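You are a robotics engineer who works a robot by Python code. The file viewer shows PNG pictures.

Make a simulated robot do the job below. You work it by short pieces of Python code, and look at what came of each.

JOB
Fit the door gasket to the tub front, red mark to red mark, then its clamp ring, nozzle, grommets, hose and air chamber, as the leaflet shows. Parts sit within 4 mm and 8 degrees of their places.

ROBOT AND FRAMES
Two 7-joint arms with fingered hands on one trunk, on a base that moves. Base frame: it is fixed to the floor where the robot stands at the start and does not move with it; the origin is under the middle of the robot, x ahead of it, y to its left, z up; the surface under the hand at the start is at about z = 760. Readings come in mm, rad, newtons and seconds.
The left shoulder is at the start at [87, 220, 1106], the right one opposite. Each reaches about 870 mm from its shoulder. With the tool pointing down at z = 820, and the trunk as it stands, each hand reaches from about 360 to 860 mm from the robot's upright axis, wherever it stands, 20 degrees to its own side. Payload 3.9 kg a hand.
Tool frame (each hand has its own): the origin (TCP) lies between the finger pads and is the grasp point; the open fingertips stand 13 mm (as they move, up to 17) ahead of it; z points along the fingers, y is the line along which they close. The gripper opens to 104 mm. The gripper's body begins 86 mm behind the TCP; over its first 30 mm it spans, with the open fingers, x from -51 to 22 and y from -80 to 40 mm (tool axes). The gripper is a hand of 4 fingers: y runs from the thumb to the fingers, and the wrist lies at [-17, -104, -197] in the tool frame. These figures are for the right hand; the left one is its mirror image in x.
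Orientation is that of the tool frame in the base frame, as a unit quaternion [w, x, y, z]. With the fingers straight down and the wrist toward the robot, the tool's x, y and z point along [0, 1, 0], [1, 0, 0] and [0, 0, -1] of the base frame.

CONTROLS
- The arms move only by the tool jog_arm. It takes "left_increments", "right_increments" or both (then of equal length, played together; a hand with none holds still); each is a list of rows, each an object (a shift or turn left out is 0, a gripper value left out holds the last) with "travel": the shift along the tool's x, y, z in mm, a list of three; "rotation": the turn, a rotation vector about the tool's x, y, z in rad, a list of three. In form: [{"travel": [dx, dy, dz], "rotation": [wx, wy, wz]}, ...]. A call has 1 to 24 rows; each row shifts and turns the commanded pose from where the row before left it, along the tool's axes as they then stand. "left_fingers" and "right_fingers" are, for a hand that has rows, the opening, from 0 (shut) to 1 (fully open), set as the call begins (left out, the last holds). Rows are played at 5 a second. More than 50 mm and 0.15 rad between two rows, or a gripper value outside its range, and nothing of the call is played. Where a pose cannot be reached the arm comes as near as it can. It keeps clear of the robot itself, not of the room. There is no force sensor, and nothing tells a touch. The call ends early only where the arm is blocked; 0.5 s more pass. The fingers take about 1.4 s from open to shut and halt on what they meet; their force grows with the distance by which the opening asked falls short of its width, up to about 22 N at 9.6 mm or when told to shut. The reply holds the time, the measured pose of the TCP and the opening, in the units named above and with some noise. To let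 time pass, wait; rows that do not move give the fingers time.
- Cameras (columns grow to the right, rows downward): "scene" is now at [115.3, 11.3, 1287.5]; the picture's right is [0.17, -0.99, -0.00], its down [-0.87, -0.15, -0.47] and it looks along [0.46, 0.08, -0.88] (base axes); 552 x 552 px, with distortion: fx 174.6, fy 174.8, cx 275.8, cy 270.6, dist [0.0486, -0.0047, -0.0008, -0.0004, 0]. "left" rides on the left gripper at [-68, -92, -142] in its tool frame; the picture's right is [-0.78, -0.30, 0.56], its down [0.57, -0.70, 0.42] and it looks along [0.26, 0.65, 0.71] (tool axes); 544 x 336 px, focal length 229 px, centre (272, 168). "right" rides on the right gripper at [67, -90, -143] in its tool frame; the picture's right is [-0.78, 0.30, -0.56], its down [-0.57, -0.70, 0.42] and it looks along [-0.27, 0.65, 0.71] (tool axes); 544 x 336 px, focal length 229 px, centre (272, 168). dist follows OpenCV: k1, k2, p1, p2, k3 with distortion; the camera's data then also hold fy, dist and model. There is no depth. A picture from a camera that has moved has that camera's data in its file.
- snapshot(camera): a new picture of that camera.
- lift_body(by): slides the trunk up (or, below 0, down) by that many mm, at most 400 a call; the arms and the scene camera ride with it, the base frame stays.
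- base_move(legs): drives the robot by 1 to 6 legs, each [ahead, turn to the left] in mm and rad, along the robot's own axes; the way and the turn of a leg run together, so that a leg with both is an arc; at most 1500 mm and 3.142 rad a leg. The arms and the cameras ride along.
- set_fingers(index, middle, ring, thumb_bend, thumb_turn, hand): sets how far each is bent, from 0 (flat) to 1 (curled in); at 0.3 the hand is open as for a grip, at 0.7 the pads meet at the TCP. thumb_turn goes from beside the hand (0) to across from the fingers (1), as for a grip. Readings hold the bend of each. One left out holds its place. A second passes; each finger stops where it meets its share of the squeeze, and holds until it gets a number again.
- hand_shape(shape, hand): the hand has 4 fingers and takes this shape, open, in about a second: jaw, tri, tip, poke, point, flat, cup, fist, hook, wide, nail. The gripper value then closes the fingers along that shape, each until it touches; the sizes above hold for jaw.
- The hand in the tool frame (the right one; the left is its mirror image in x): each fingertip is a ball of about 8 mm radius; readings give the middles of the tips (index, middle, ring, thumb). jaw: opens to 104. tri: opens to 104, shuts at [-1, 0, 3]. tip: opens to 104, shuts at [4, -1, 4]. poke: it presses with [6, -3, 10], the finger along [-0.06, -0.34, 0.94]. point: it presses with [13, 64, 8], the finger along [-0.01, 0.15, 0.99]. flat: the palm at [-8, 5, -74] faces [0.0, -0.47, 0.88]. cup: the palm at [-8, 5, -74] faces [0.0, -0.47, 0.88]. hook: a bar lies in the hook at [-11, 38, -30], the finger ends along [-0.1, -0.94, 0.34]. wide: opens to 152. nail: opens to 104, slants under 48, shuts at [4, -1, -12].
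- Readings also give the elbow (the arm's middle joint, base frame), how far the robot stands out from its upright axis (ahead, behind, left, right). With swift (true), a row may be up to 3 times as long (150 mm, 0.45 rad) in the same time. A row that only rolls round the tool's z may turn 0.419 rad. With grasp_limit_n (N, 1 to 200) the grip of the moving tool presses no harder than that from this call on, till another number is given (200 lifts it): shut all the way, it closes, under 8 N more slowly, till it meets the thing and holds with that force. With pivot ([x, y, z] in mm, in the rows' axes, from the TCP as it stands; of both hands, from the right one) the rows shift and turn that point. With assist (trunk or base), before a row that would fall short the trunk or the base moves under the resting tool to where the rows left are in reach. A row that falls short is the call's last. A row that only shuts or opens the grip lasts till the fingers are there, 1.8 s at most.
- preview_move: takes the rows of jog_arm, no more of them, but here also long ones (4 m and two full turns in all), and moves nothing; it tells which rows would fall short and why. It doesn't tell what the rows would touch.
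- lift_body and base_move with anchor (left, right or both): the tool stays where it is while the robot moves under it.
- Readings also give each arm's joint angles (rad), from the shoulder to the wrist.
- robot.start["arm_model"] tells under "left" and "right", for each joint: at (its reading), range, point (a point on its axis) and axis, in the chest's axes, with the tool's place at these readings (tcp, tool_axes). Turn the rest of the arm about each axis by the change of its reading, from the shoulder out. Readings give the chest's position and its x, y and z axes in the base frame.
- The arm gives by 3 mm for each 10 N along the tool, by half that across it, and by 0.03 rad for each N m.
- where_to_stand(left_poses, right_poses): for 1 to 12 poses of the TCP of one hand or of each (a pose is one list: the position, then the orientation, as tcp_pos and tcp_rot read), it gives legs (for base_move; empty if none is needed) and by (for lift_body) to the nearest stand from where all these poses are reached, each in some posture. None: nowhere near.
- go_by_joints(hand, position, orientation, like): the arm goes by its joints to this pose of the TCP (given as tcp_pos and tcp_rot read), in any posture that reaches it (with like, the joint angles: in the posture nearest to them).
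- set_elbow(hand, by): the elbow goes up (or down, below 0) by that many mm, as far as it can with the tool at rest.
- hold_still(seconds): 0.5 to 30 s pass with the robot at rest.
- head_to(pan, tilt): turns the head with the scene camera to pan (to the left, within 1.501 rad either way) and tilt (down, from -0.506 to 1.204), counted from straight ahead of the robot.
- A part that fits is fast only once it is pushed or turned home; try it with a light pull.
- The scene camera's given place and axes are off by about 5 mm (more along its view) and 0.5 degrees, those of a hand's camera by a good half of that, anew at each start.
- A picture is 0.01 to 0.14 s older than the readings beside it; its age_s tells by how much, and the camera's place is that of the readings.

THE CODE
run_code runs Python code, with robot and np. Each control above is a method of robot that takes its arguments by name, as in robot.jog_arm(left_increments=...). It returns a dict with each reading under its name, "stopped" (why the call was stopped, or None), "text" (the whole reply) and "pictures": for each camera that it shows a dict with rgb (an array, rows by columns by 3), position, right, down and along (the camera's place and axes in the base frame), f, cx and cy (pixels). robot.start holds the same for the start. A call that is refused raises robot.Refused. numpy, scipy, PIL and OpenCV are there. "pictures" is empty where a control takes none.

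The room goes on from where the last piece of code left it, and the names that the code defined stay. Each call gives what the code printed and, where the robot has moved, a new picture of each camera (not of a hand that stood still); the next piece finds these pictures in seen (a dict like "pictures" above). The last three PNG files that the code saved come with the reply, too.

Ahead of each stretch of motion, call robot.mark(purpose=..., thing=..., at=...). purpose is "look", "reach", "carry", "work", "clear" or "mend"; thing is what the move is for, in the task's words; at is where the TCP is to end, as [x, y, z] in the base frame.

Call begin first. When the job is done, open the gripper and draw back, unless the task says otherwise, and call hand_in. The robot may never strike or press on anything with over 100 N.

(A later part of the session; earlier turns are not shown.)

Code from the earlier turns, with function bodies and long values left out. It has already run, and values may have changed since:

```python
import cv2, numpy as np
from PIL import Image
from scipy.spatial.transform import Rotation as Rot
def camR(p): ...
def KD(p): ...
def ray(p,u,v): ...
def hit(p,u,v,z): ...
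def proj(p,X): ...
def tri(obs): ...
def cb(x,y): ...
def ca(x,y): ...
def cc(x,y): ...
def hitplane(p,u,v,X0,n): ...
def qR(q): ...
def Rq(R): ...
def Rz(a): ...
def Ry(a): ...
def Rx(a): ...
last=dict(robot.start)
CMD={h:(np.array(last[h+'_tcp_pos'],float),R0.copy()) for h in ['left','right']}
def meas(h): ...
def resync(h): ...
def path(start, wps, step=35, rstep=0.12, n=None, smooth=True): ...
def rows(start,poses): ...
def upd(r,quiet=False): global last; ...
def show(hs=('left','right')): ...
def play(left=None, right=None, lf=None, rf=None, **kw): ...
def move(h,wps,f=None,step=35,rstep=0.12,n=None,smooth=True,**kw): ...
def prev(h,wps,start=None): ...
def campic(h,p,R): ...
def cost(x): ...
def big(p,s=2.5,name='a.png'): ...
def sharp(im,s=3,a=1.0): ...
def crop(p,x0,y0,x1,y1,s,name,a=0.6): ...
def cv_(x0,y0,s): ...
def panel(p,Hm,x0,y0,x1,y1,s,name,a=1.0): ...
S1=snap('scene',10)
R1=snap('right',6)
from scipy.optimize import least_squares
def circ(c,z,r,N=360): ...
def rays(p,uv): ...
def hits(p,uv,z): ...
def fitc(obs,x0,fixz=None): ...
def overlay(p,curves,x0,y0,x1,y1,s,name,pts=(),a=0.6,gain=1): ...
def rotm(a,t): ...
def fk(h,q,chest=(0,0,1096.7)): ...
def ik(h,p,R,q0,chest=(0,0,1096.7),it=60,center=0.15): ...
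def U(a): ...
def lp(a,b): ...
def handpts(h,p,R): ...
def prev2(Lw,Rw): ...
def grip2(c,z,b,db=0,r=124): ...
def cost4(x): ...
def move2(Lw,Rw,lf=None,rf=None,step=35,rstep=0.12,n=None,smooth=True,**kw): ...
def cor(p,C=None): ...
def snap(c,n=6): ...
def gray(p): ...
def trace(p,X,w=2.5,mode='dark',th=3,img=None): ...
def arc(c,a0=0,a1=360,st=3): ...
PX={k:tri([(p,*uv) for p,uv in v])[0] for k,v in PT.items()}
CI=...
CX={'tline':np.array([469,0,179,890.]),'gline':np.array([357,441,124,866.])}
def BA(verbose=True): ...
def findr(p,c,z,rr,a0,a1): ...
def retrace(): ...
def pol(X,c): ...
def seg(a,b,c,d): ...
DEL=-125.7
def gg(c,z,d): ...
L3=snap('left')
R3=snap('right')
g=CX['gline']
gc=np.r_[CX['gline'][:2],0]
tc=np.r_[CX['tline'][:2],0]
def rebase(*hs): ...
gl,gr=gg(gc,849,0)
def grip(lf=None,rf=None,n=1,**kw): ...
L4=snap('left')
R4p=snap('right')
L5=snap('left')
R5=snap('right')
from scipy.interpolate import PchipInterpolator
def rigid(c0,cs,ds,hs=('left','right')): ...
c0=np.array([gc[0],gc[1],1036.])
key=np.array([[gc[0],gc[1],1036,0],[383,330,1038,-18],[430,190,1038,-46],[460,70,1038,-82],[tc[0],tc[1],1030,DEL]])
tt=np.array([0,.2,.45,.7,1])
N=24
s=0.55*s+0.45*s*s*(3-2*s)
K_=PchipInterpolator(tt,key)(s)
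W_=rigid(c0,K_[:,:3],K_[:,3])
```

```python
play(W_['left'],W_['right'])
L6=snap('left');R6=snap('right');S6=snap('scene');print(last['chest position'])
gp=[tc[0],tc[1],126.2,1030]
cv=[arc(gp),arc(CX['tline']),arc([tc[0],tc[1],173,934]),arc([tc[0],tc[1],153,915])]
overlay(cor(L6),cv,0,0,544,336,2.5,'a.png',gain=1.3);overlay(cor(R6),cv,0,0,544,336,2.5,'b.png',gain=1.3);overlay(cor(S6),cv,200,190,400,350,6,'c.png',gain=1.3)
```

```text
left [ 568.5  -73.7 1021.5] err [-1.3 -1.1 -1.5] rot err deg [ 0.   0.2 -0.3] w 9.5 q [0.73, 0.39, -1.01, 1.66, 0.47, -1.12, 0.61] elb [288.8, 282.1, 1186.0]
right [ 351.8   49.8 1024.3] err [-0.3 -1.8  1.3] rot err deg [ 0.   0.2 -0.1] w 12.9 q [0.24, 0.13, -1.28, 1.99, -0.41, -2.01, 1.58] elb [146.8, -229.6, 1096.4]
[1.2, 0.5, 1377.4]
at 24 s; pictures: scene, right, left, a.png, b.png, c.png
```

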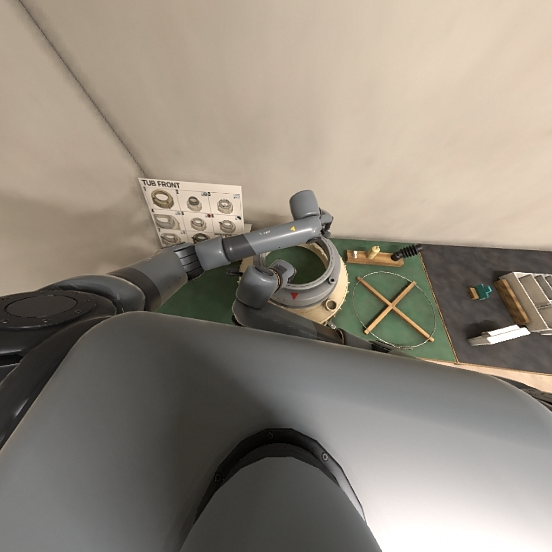

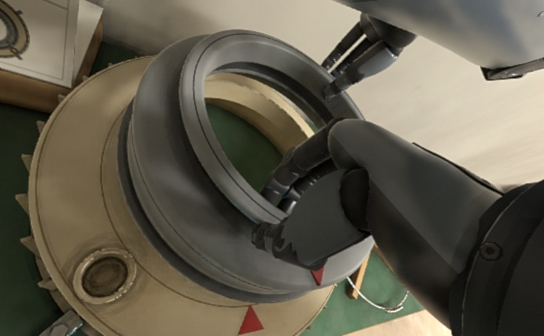

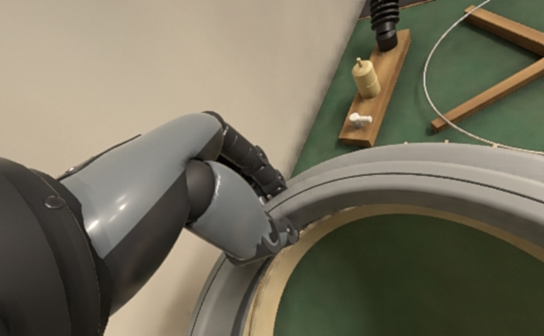

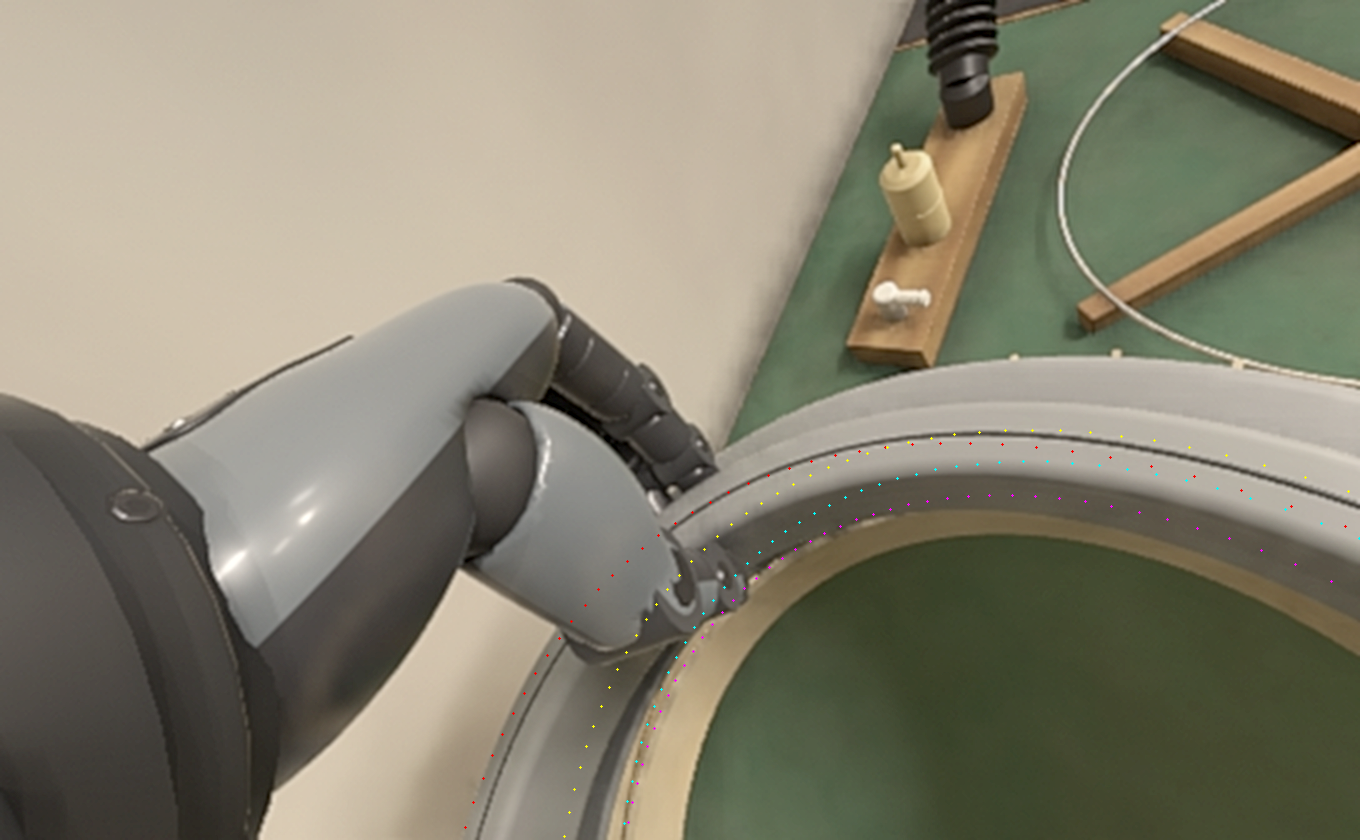

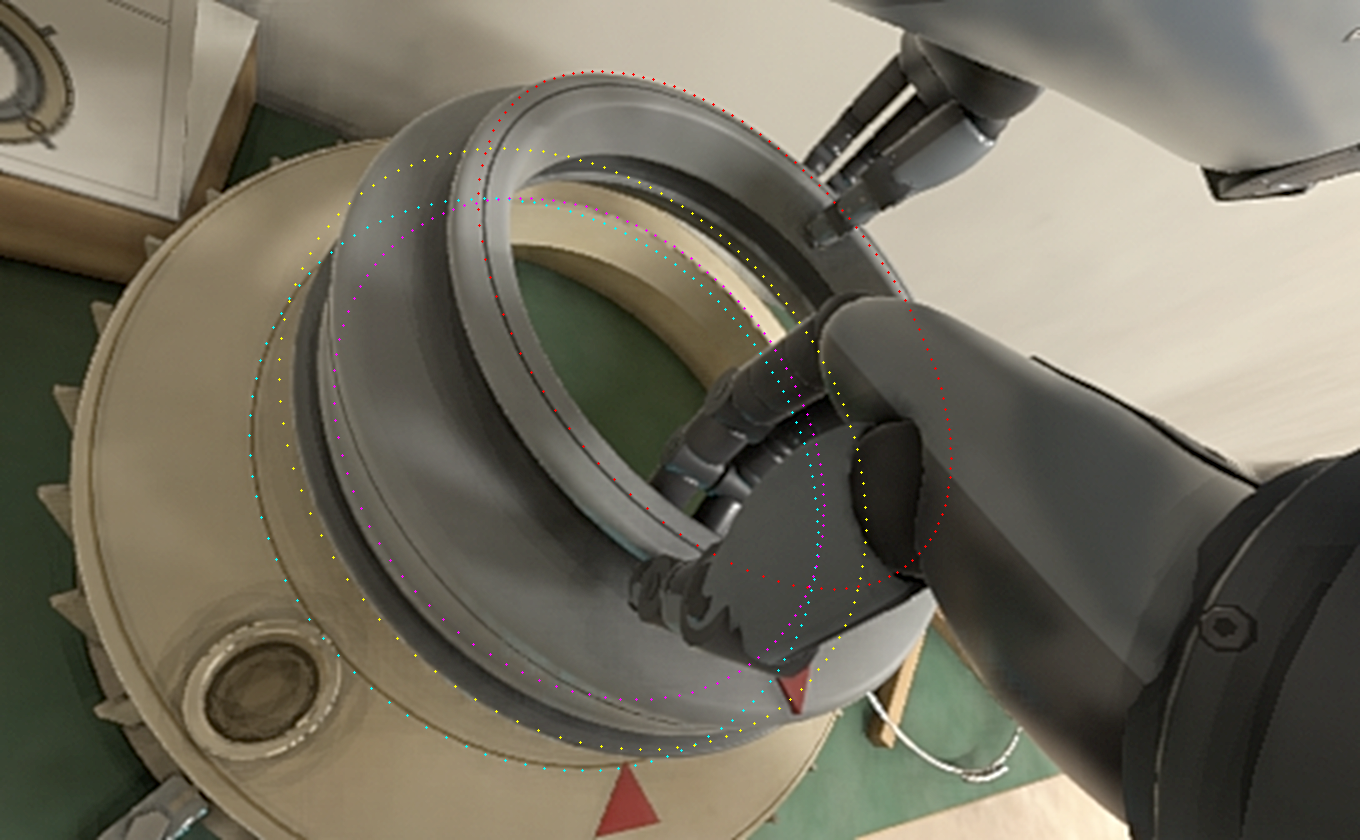

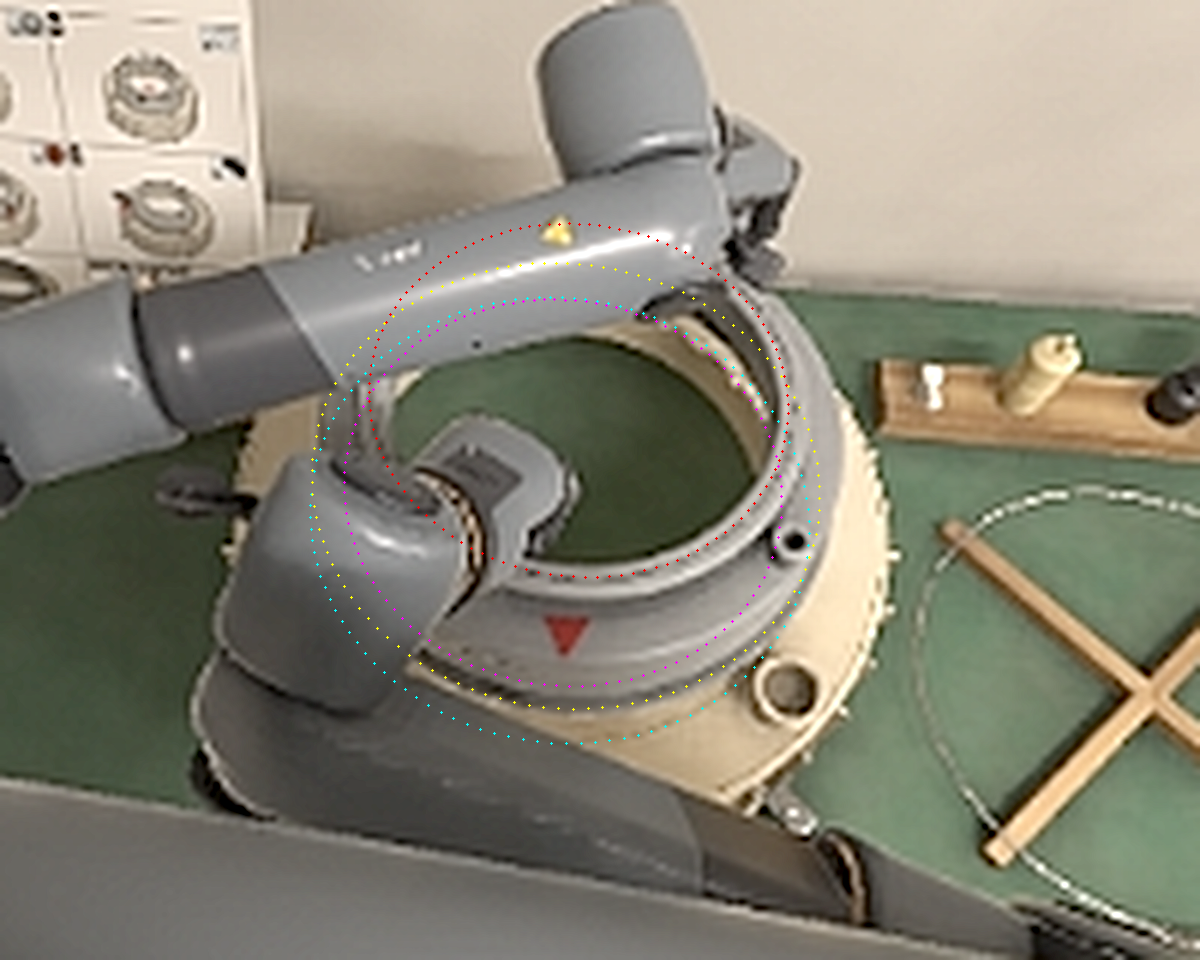

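```python
Z=cv_(0,0,2.5);S6c=cv_(200,190,6)
def Rxyz(x): return Rot.from_rotvec(np.radians([x[3],x[4],0])).as_matrix()@Rz(x[5])
def place(x,X): return x[:3]+np.atleast_2d(X)@Rxyz(x).T
def fit6(x0,cobs,pobs,free=range(6)):
    # cobs: (pic, uv, r, z) in the part's frame ; pobs: (pic, uv, point)
    x0=np.array(x0,float);free=list(free)
    cr=[(cor(p),rays(cor(p),uv),r,z) for p,uv,r,z in cobs if len(uv)]
    def f(y):
        x=x0.copy();x[free]=y;R=Rxyz(x);o=[]
        for q,d,r,z in cr:
            dl=d@R;ol=(q['position']-x[:3])@R;t=(z-ol[2])/dl[:,2];X=ol+dl*t[:,None]
            o.append((np.linalg.norm(X[:,:2],axis=1)-r)/(t/q['f'])*min(1,np.sqrt(20/len(t))))
        for p,uv,X in pobs: o.append(proj(cor(p),place(x,X))[0]-uv)
        return np.concatenate(o)
    r=least_squares(f,x0[free],loss='soft_l1',f_scale=0.7);x=x0.copy();x[free]=r.x
    return x,round(float(np.sqrt(np.mean(r.fun**2))),2)
GM=np.array([163.3,0,827-856.1]);GP=np.r_[152.9*U(55.7)[:2],841.5-856.1]
cob=[(L6,[Z(*a) for a in [(700,510),(850,452),(1010,432),(1200,458),(1350,503),(540,680),(485,820)]],126.2,0),(R6,[Z(*a) for a in [(620,83),(520,118),(486,200),(510,330),(580,440),(690,545),(720,112)]],126.2,0)]
pob=[(R6,Z(797,716),GM),(S6,S6c(565,659),GM),(S6,S6c(793,541),GP)]
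xg,e=fit6([467,1,1030,0,0,184],cob,pob);print(xg,e)
def garc(x,r,z,a0=0,a1=360,st=3): return place(x,arc([0,0,r,z],a0-x[5],a1-x[5],st))
cob=[(L6,np.r_[trace(L6,garc(xg,126.2,0,-100,-40,2)),trace(L6,garc(xg,126.2,0,0,40,2))],126.2,0),(R6,trace(R6,garc(xg,126.2,0,-10,145,2)),126.2,0)]
xg,e=fit6(xg,cob,pob);print(xg,e,[len(c[1]) for c in cob])
t=CX['tline']
tb=trace(R6,arc(t,85,180,2),4);print('tub seen by right',fitc([(cor(R6),tb)],t,t[3]),hit(cor(R6),*Z(626,762),882))
cv=[garc(xg,126.2,0),arc(t),garc(xg,173,-96),arc([tc[0],tc[1],153,915])]
overlay(cor(R6),cv,0,0,544,336,2.5,'b.png',gain=1.3);overlay(cor(L6),cv,0,0,544,336,2.5,'a.png',gain=1.3)
print('bottom centre',place(xg,[0,0,-96]))
```

```text
[ 465.3   -2.6 1028.7   -0.6    0.3  184.5] 1.03
[ 464.9   -2.  1029.    -0.9    0.4  184.4] 0.28 [38, 78]
tub seen by right (array([467.8,   1.3, 179.8, 881.5]), 0.16) [288.8 -12.7 882. ]
bottom centre [[464.2  -3.6 933.1]]
at 24 s; pictures: b.png, a.png
```

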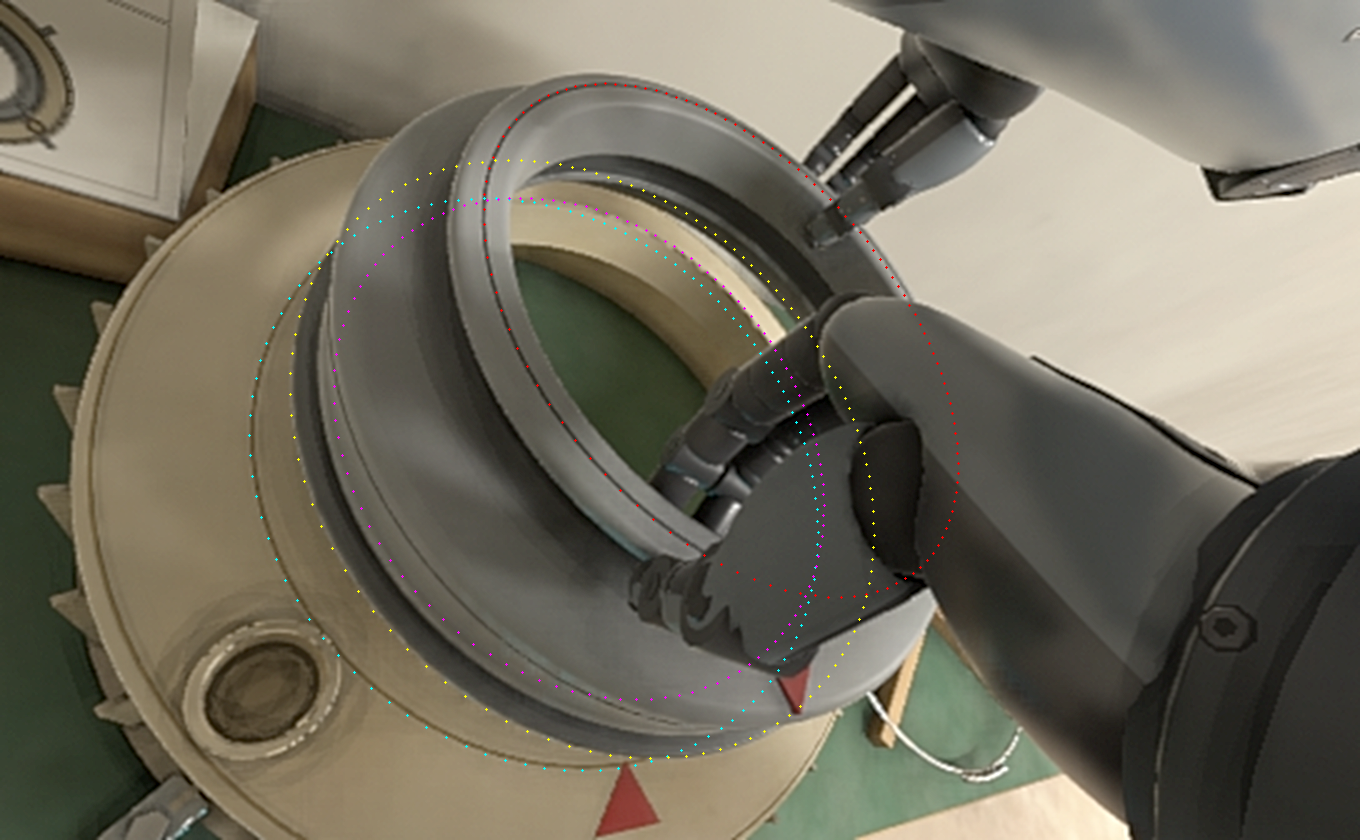

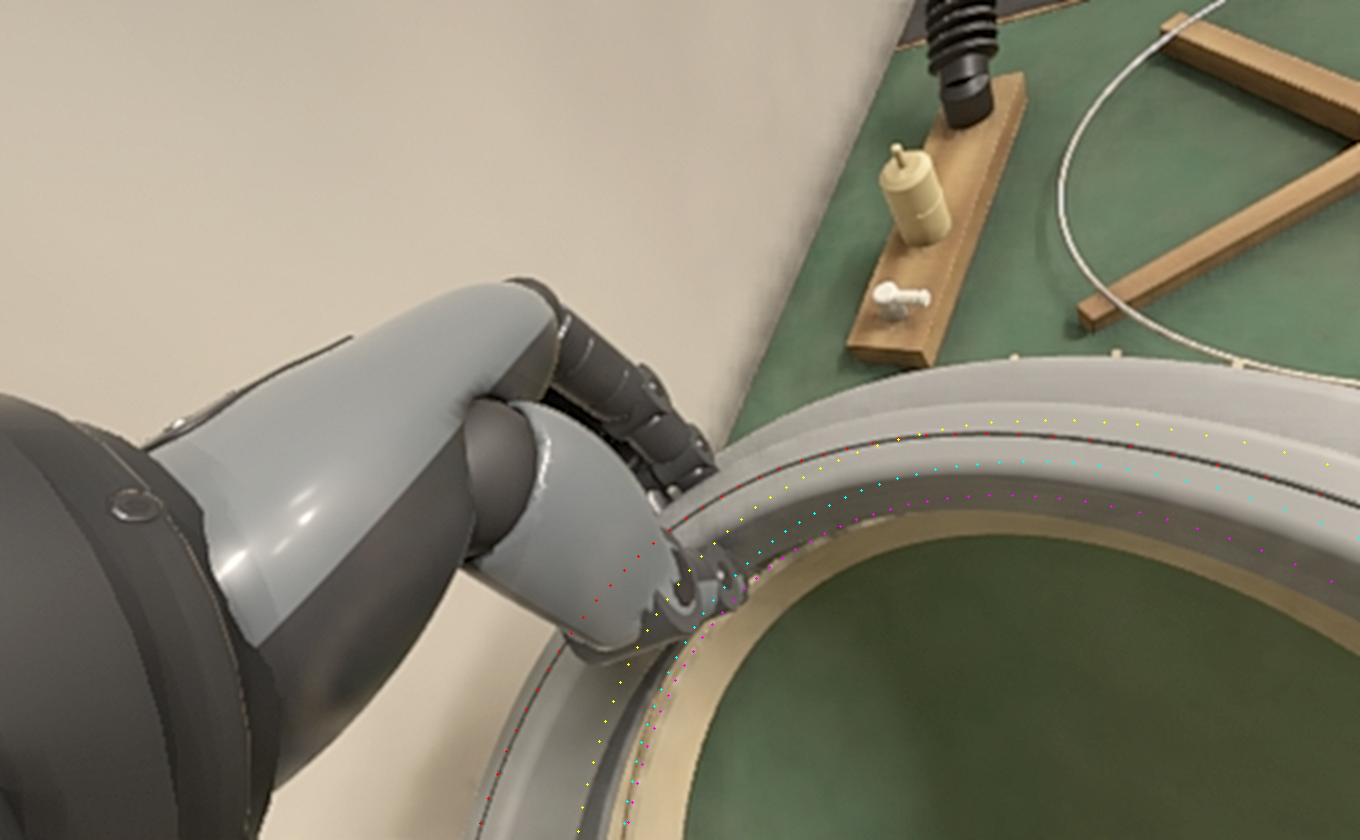

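```python
tc=np.array([467.6,1.1,0]);TY=184.0
def togoal(x,goal,n,hs=('left','right'),**kw):
    goal=np.array(goal,float);dR=Rot.from_matrix(Rxyz(goal)@Rxyz(x).T).as_rotvec()
    s=np.arange(1,n+1)/n
    W_=rigid(x[:3],[x[:3]+(goal[:3]-x[:3])*k for k in s],[Rot.from_rotvec(dR*k).as_matrix() for k in s],hs)
    return play(W_.get('left'),W_.get('right'),**kw)
goal=np.array([tc[0],tc[1],1016,0,0,TY])
togoal(xg,goal,3)
def gfit(x,w=4):
    global Lc,Rc,Sc
    Lc=snap('left');Rc=snap('right');Sc=snap('scene');x=np.array(x,float)
    for w_ in (w,2):
        cob=[(Lc,np.r_[trace(Lc,garc(x,126.2,0,-100,-40,2),w_),trace(Lc,garc(x,126.2,0,0,40,2),w_)],126.2,0),(Rc,trace(Rc,garc(x,126.2,0,-10,145,2),w_),126.2,0)]
        x,e=fit6(x,cob,[],range(5))
    print('gasket',x,e,[len(c[1]) for c in cob],'bottom',place(x,[0,0,-96]))
    t=CX['tline'];tb=trace(Rc,arc(t,85,180,2),3);print('tub',fitc([(cor(Rc),tb)],t,t[3]),len(tb))
    overlay(cor(Rc),[garc(x,126.2,0),arc(t),garc(x,173,-96)],0,0,544,336,2.5,'b.png',gain=1.3,pts=[place(x,GM)[0],PX['tmark']])
    return x
xg=gfit(goal)
```

```text
left [ 571.   -71.  1009.2] err [-1.  -0.9 -0.3] rot err deg [-0.3  0.4 -0.3] w 9.5 q [0.72, 0.39, -1.03, 1.63, 0.46, -1.09, 0.6] elb [291.6, 280.3, 1183.7]
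right [ 354.3   55.7 1010.9] err [-0.9  0.2  0.9] rot err deg [-0.4 -0.  -0. ] w 12.9 q [0.23, 0.13, -1.28, 1.95, -0.42, -1.96, 1.61] elb [151.3, -230.0, 1095.5]
gasket [ 467.     3.1 1014.9   -1.7    0.6  184. ] 0.18 [38, 78] bottom [[466.1   0.3 918.9]]
tub (array([464.9,   3.9, 179.2, 881.5]), 0.24) 48
at 25 s; pictures: scene, right, left, b.png
```

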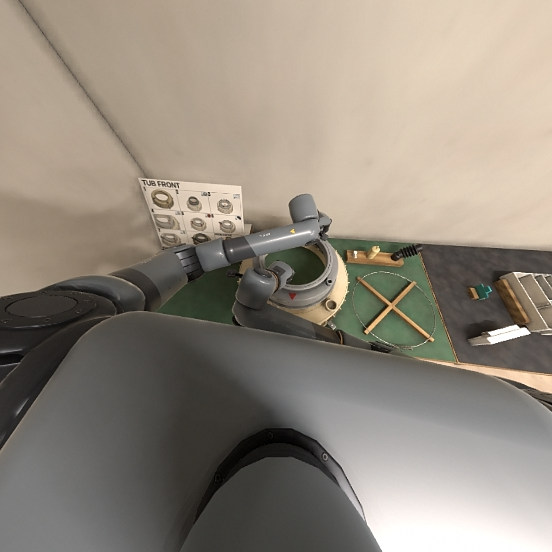

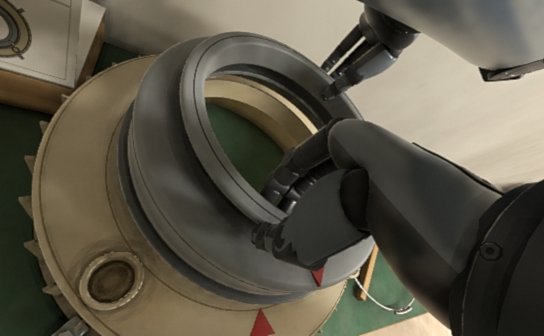

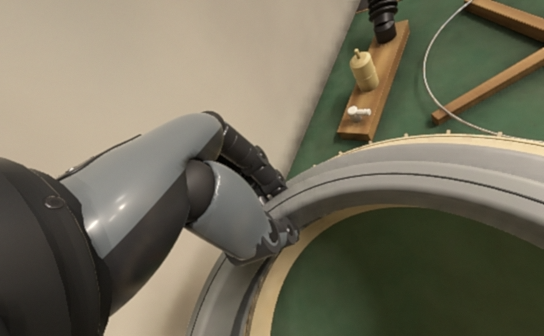

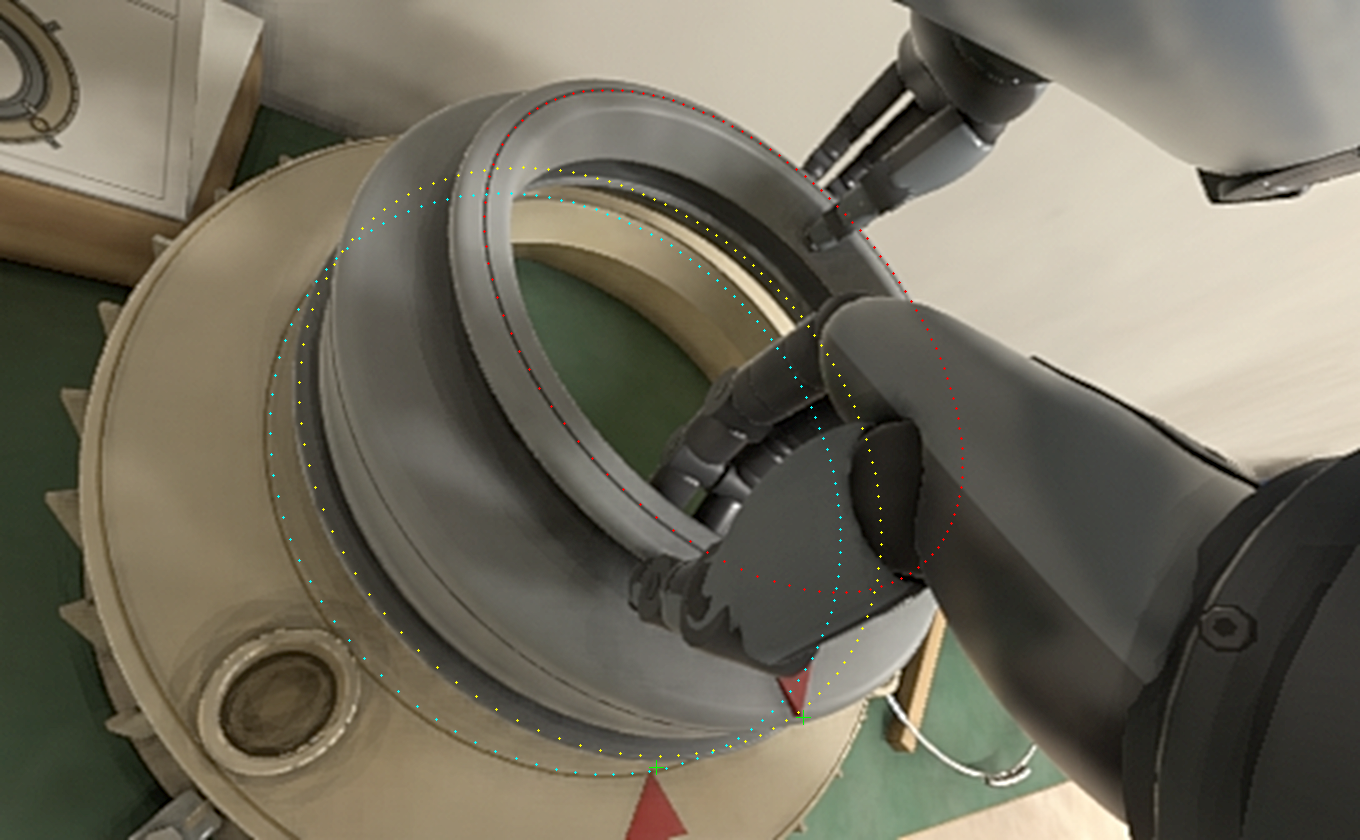

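```python
goal=np.array([tc[0]-0.3,tc[1]+1.0,1012,0,0,TY])
dR=Rxyz(goal)@Rxyz(xg).T
cs=[goal[:3]+[0,0,dz] for dz in (1,-3,-8,-13,-18)]
W_=rigid(xg[:3],cs,[dR]*5);play(W_['left'],W_['right'])
goal[2]-=18
xg=gfit(goal,5)
```

```text
left [571.6 -71.9 985.8] err [-0.8 -0.9 -1.8] rot err deg [ 0.   0.3 -0.3] w 9.5 q [0.72, 0.36, -1.06, 1.58, 0.41, -1.07, 0.61] elb [283.0, 276.1, 1181.2]
right [352.8  54.8 991.5] err [-2.7  0.2  1.9] rot err deg [-0.2 -0.   0.2] w 12.9 q [0.2, 0.17, -1.29, 1.94, -0.43, -1.88, 1.65] elb [137.4, -240.3, 1095.7]
gasket [464.1   4.8 998.9   0.4   0.7 184. ] 0.41 [34, 78] bottom [[462.9   5.5 902.9]]
tub (array([467.5,   5.4, 179.2, 881.5]), 0.11) 39
at 26 s; pictures: scene, right, left, b.png
```

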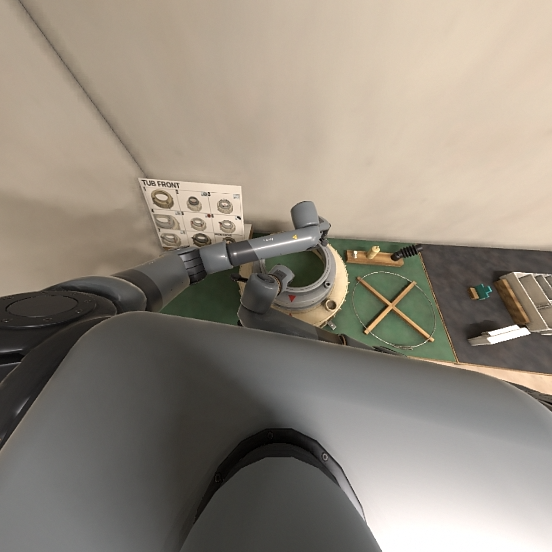

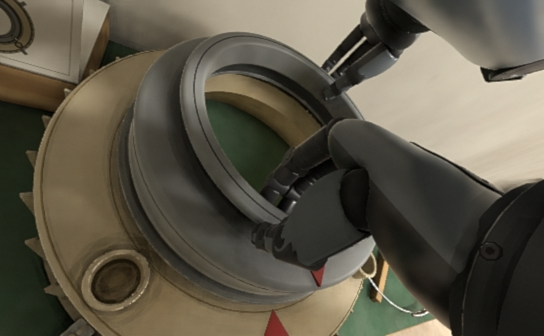

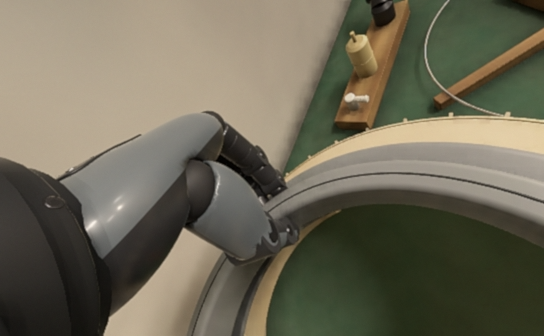

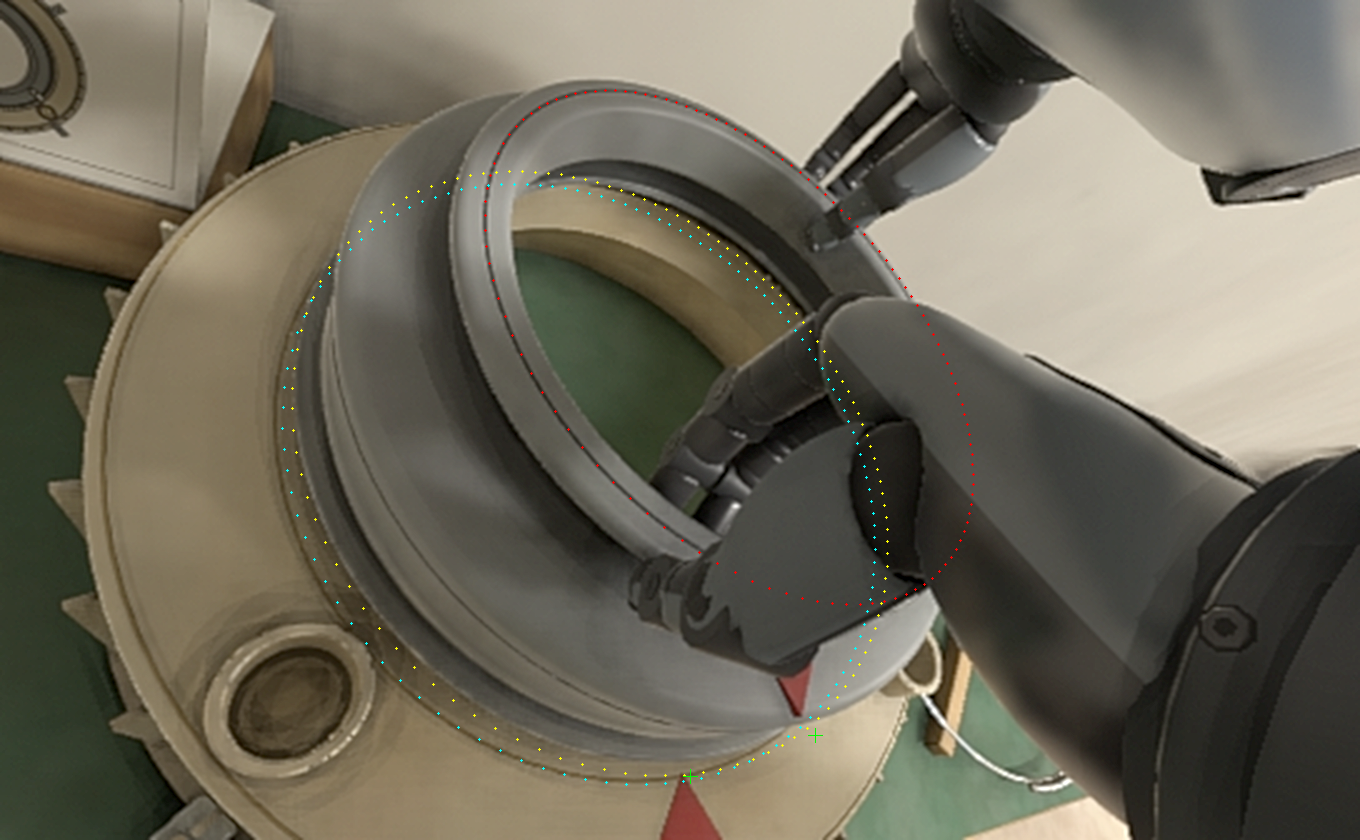

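```python
def shift(d,n,hs=('left','right'),**kw):
    W_={h:[(CMD[h][0]+np.array(d,float)*k/n,CMD[h][1]) for k in range(1,n+1)] for h in hs}
    return play(W_.get('left'),W_.get('right'),**kw)
shift([0,0,-18],4)
Ra=snap('right');La=snap('left')
robot.mark(purpose='work',thing='door gasket',at=[354,55,965])
shift([0,0,-7],3)
goal[2]=977
xg=gfit(goal,5)
Image.fromarray(cv2.resize(np.vstack([np.hstack([La['rgb'],Ra['rgb']]),np.hstack([Lc['rgb'],Rc['rgb']])]),None,fx=1.4,fy=1.4)).save('a.png')
```

```text
left [570.6 -71.2 968.5] err [-1.8 -0.2 -1.1] rot err deg [ 0.   0.3 -0.3] w 9.5 q [0.7, 0.35, -1.08, 1.53, 0.4, -1.03, 0.6] elb [280.6, 271.3, 1175.5]
right [352.7  54.2 972.3] err [-2.8 -0.4  0.7] rot err deg [-0.2 -0.2 -0. ] w 12.9 q [0.19, 0.18, -1.3, 1.9, -0.44, -1.83, 1.67] elb [134.8, -246.5, 1091.5]
left [571.3 -72.4 966.1] err [-1.1 -1.4  3.5] rot err deg [ 0.1  0.1 -0.4] w 9.6 q [0.7, 0.34, -1.08, 1.52, 0.39, -1.02, 0.6] elb [282.4, 272.0, 1173.0]
right [354.3  55.  969.6] err [-1.2  0.4  5. ] rot err deg [-0.5 -0.5 -0. ] w 13.2 q [0.19, 0.18, -1.3, 1.89, -0.44, -1.83, 1.68] elb [134.8, -246.5, 1091.5]
gasket [466.7   1.7 976.8   0.1   0.2 184. ] 0.13 [38, 78] bottom [[466.3   1.9 880.8]]
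tub (array([466.5,   2.5, 180.2, 881.5]), 0.16) 47
at 28 s; pictures: scene, right, left, b.png, a.png
```

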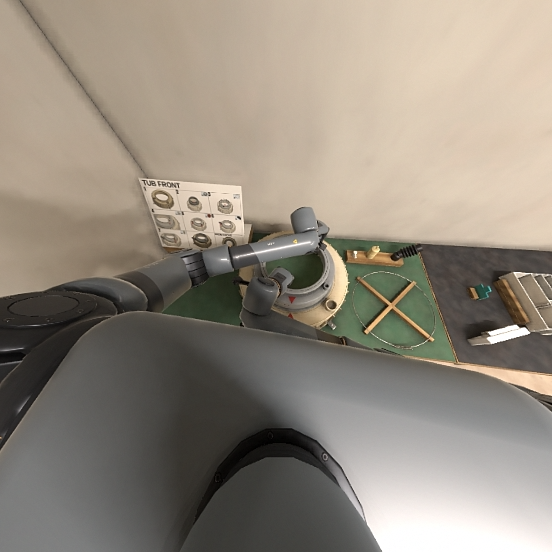

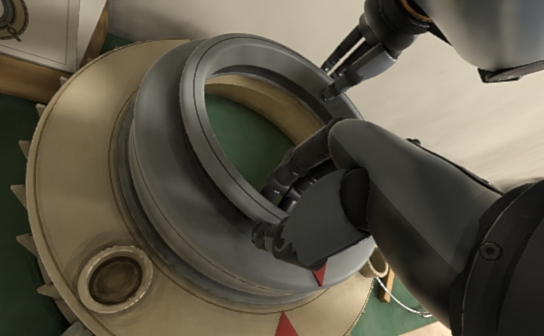

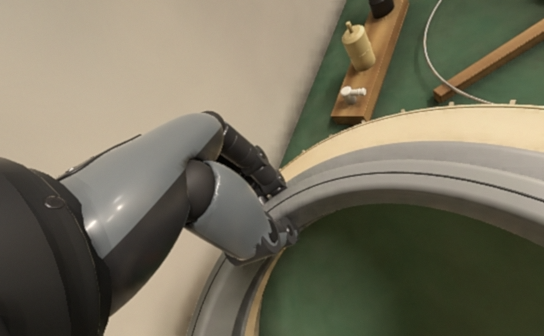

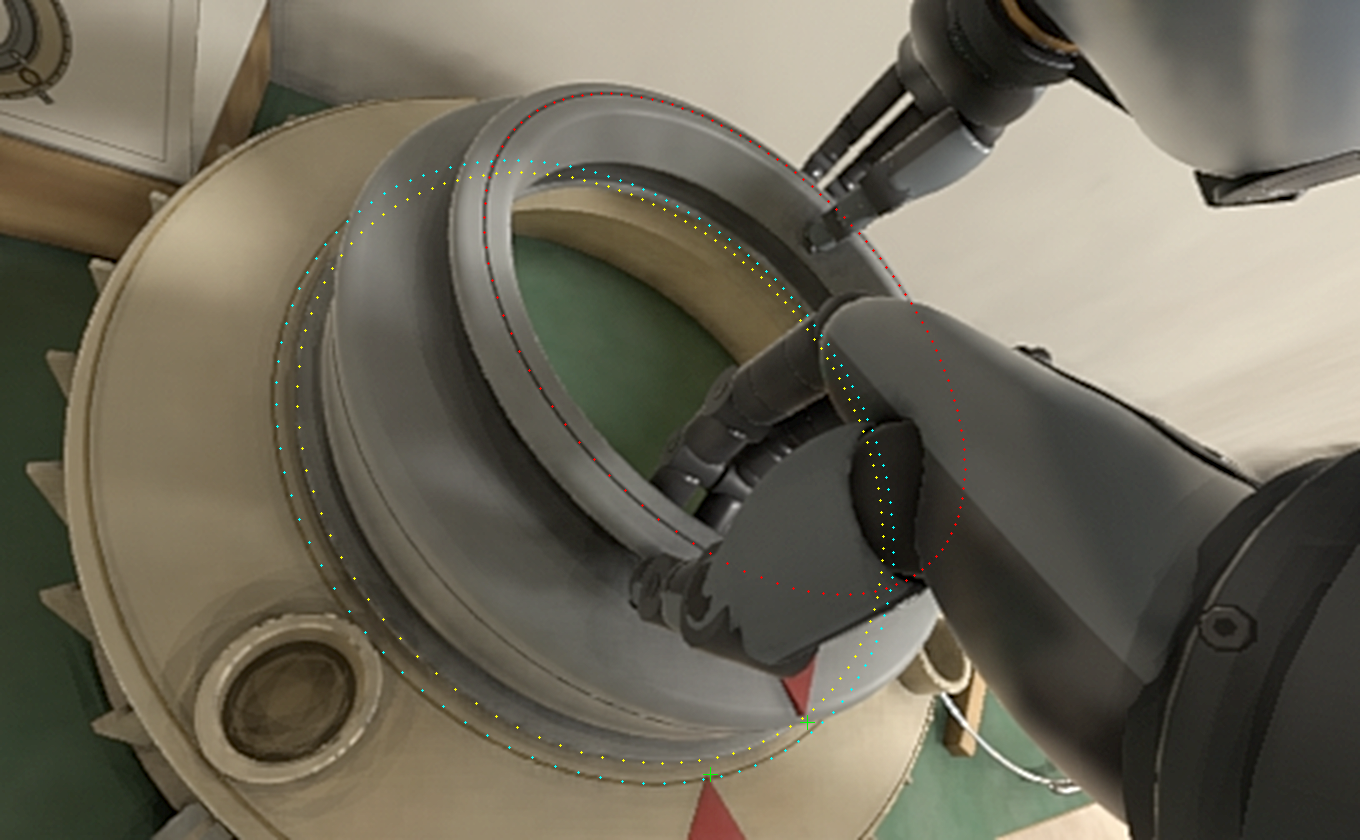

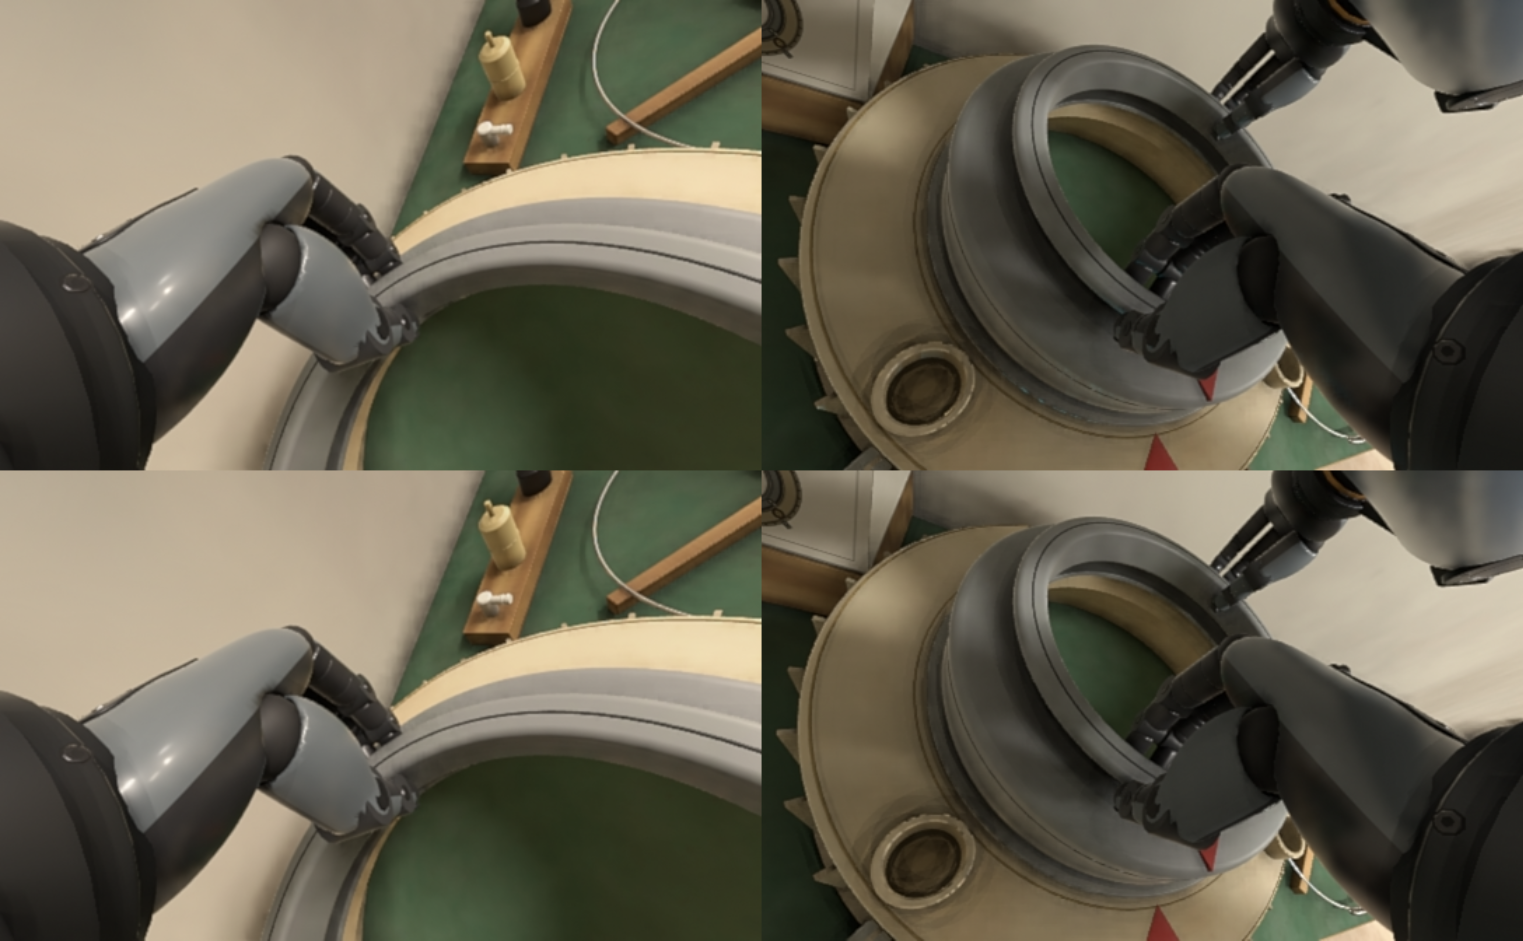

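```python
Rp,Lp=Rc,Lc
shift([0,0,8.5],3)
Rc=snap('right');Lc=snap('left')
def flow(a,b,box):
    x0,y0,x1,y1=box;A_=gray(a).astype(np.float32);B_=gray(b).astype(np.float32)
    A_=A_-cv2.GaussianBlur(A_,(0,0),4);B_=B_-cv2.GaussianBlur(B_,(0,0),4)
    M=np.array([[1,0,x0],[0,1,y0]],np.float32)
    try:
        cc_,M=cv2.findTransformECC(A_[y0:y1,x0:x1],B_,M,cv2.MOTION_TRANSLATION,(3,100,1e-5),None,3)
        return np.round([M[0,2]-x0,M[1,2]-y0],2).tolist(),round(cc_,2)
    except Exception as e: return None
print('right: tub socket',flow(Rp,Rc,(75,240,160,320)),'tub mark',flow(Rp,Rc,(265,308,305,334)),'gasket mark',flow(Rp,Rc,(308,272,335,292)),'gasket lip',flow(Rp,Rc,(175,28,260,80)))
print('left: nozzle',flow(Lp,Lc,(335,20,385,120)),'gasket',flow(Lp,Lc,(290,150,520,200)))
Image.fromarray(cv2.resize(np.hstack([Rp['rgb'][100:,60:340],Rc['rgb'][100:,60:340]]),None,fx=2.7,fy=2.7,interpolation=cv2.INTER_CUBIC)).save('a.png')
```

```text
left [570.9 -71.6 966.2] err [-1.5 -0.6 -4.9] rot err deg [ 0.3  0.6 -0.4] w 9.5 q [0.7, 0.34, -1.08, 1.53, 0.4, -1.03, 0.6] elb [279.7, 272.1, 1175.6]
right [354.5  53.5 970.1] err [-1.  -1.1 -3. ] rot err deg [-0.4  0.1  0.2] w 13.0 q [0.19, 0.18, -1.3, 1.9, -0.44, -1.84, 1.67] elb [135.3, -243.4, 1091.6]
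right: tub socket ([0.14000000059604645, -0.9800000190734863], 0.94) tub mark ([-0.8500000238418579, -0.6800000071525574], 0.98) gasket mark ([-0.8799999952316284, -0.25], 0.98) gasket lip ([0.38999998569488525, -0.7300000190734863], 0.98)
left: nozzle ([-0.4699999988079071, -0.3199999928474426], 0.99) gasket ([-0.5600000023841858, 0.5299999713897705], 0.99)
at 29 s; pictures: scene, a.png
```

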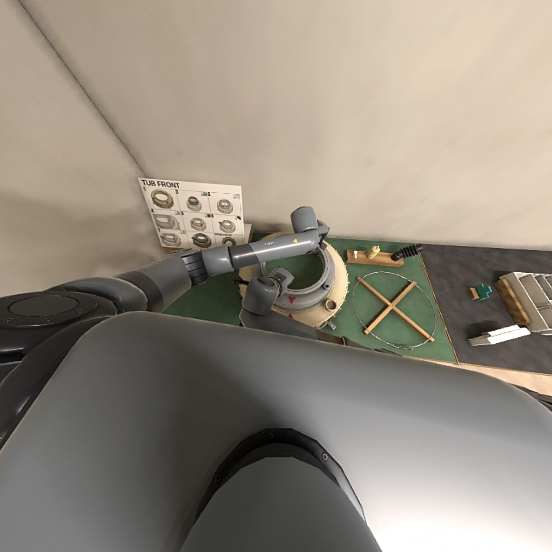

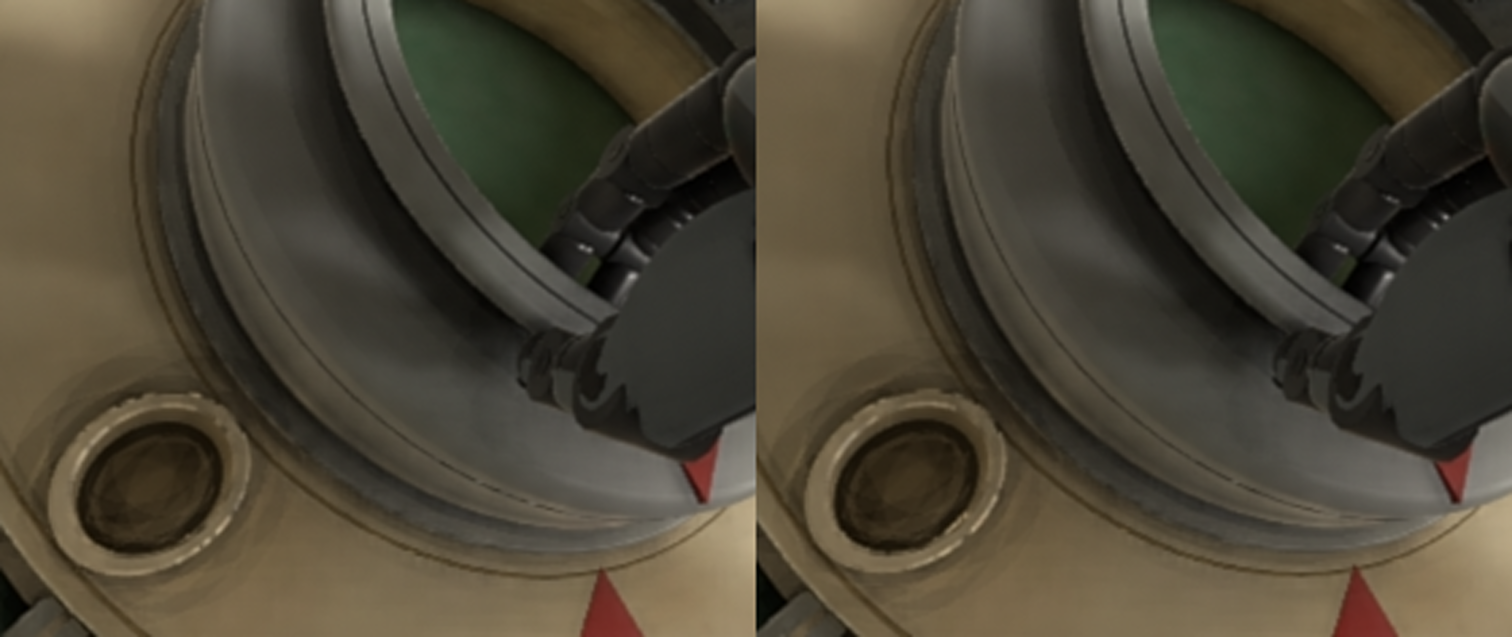

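```python
crop(S1,370,180,540,355,7,'a.png');crop(L6,330,0,544,165,6,'b.png');crop(R1,140,190,330,336,6,'c.png')
```

```text
at 29 s; pictures: a.png, b.png, c.png
```

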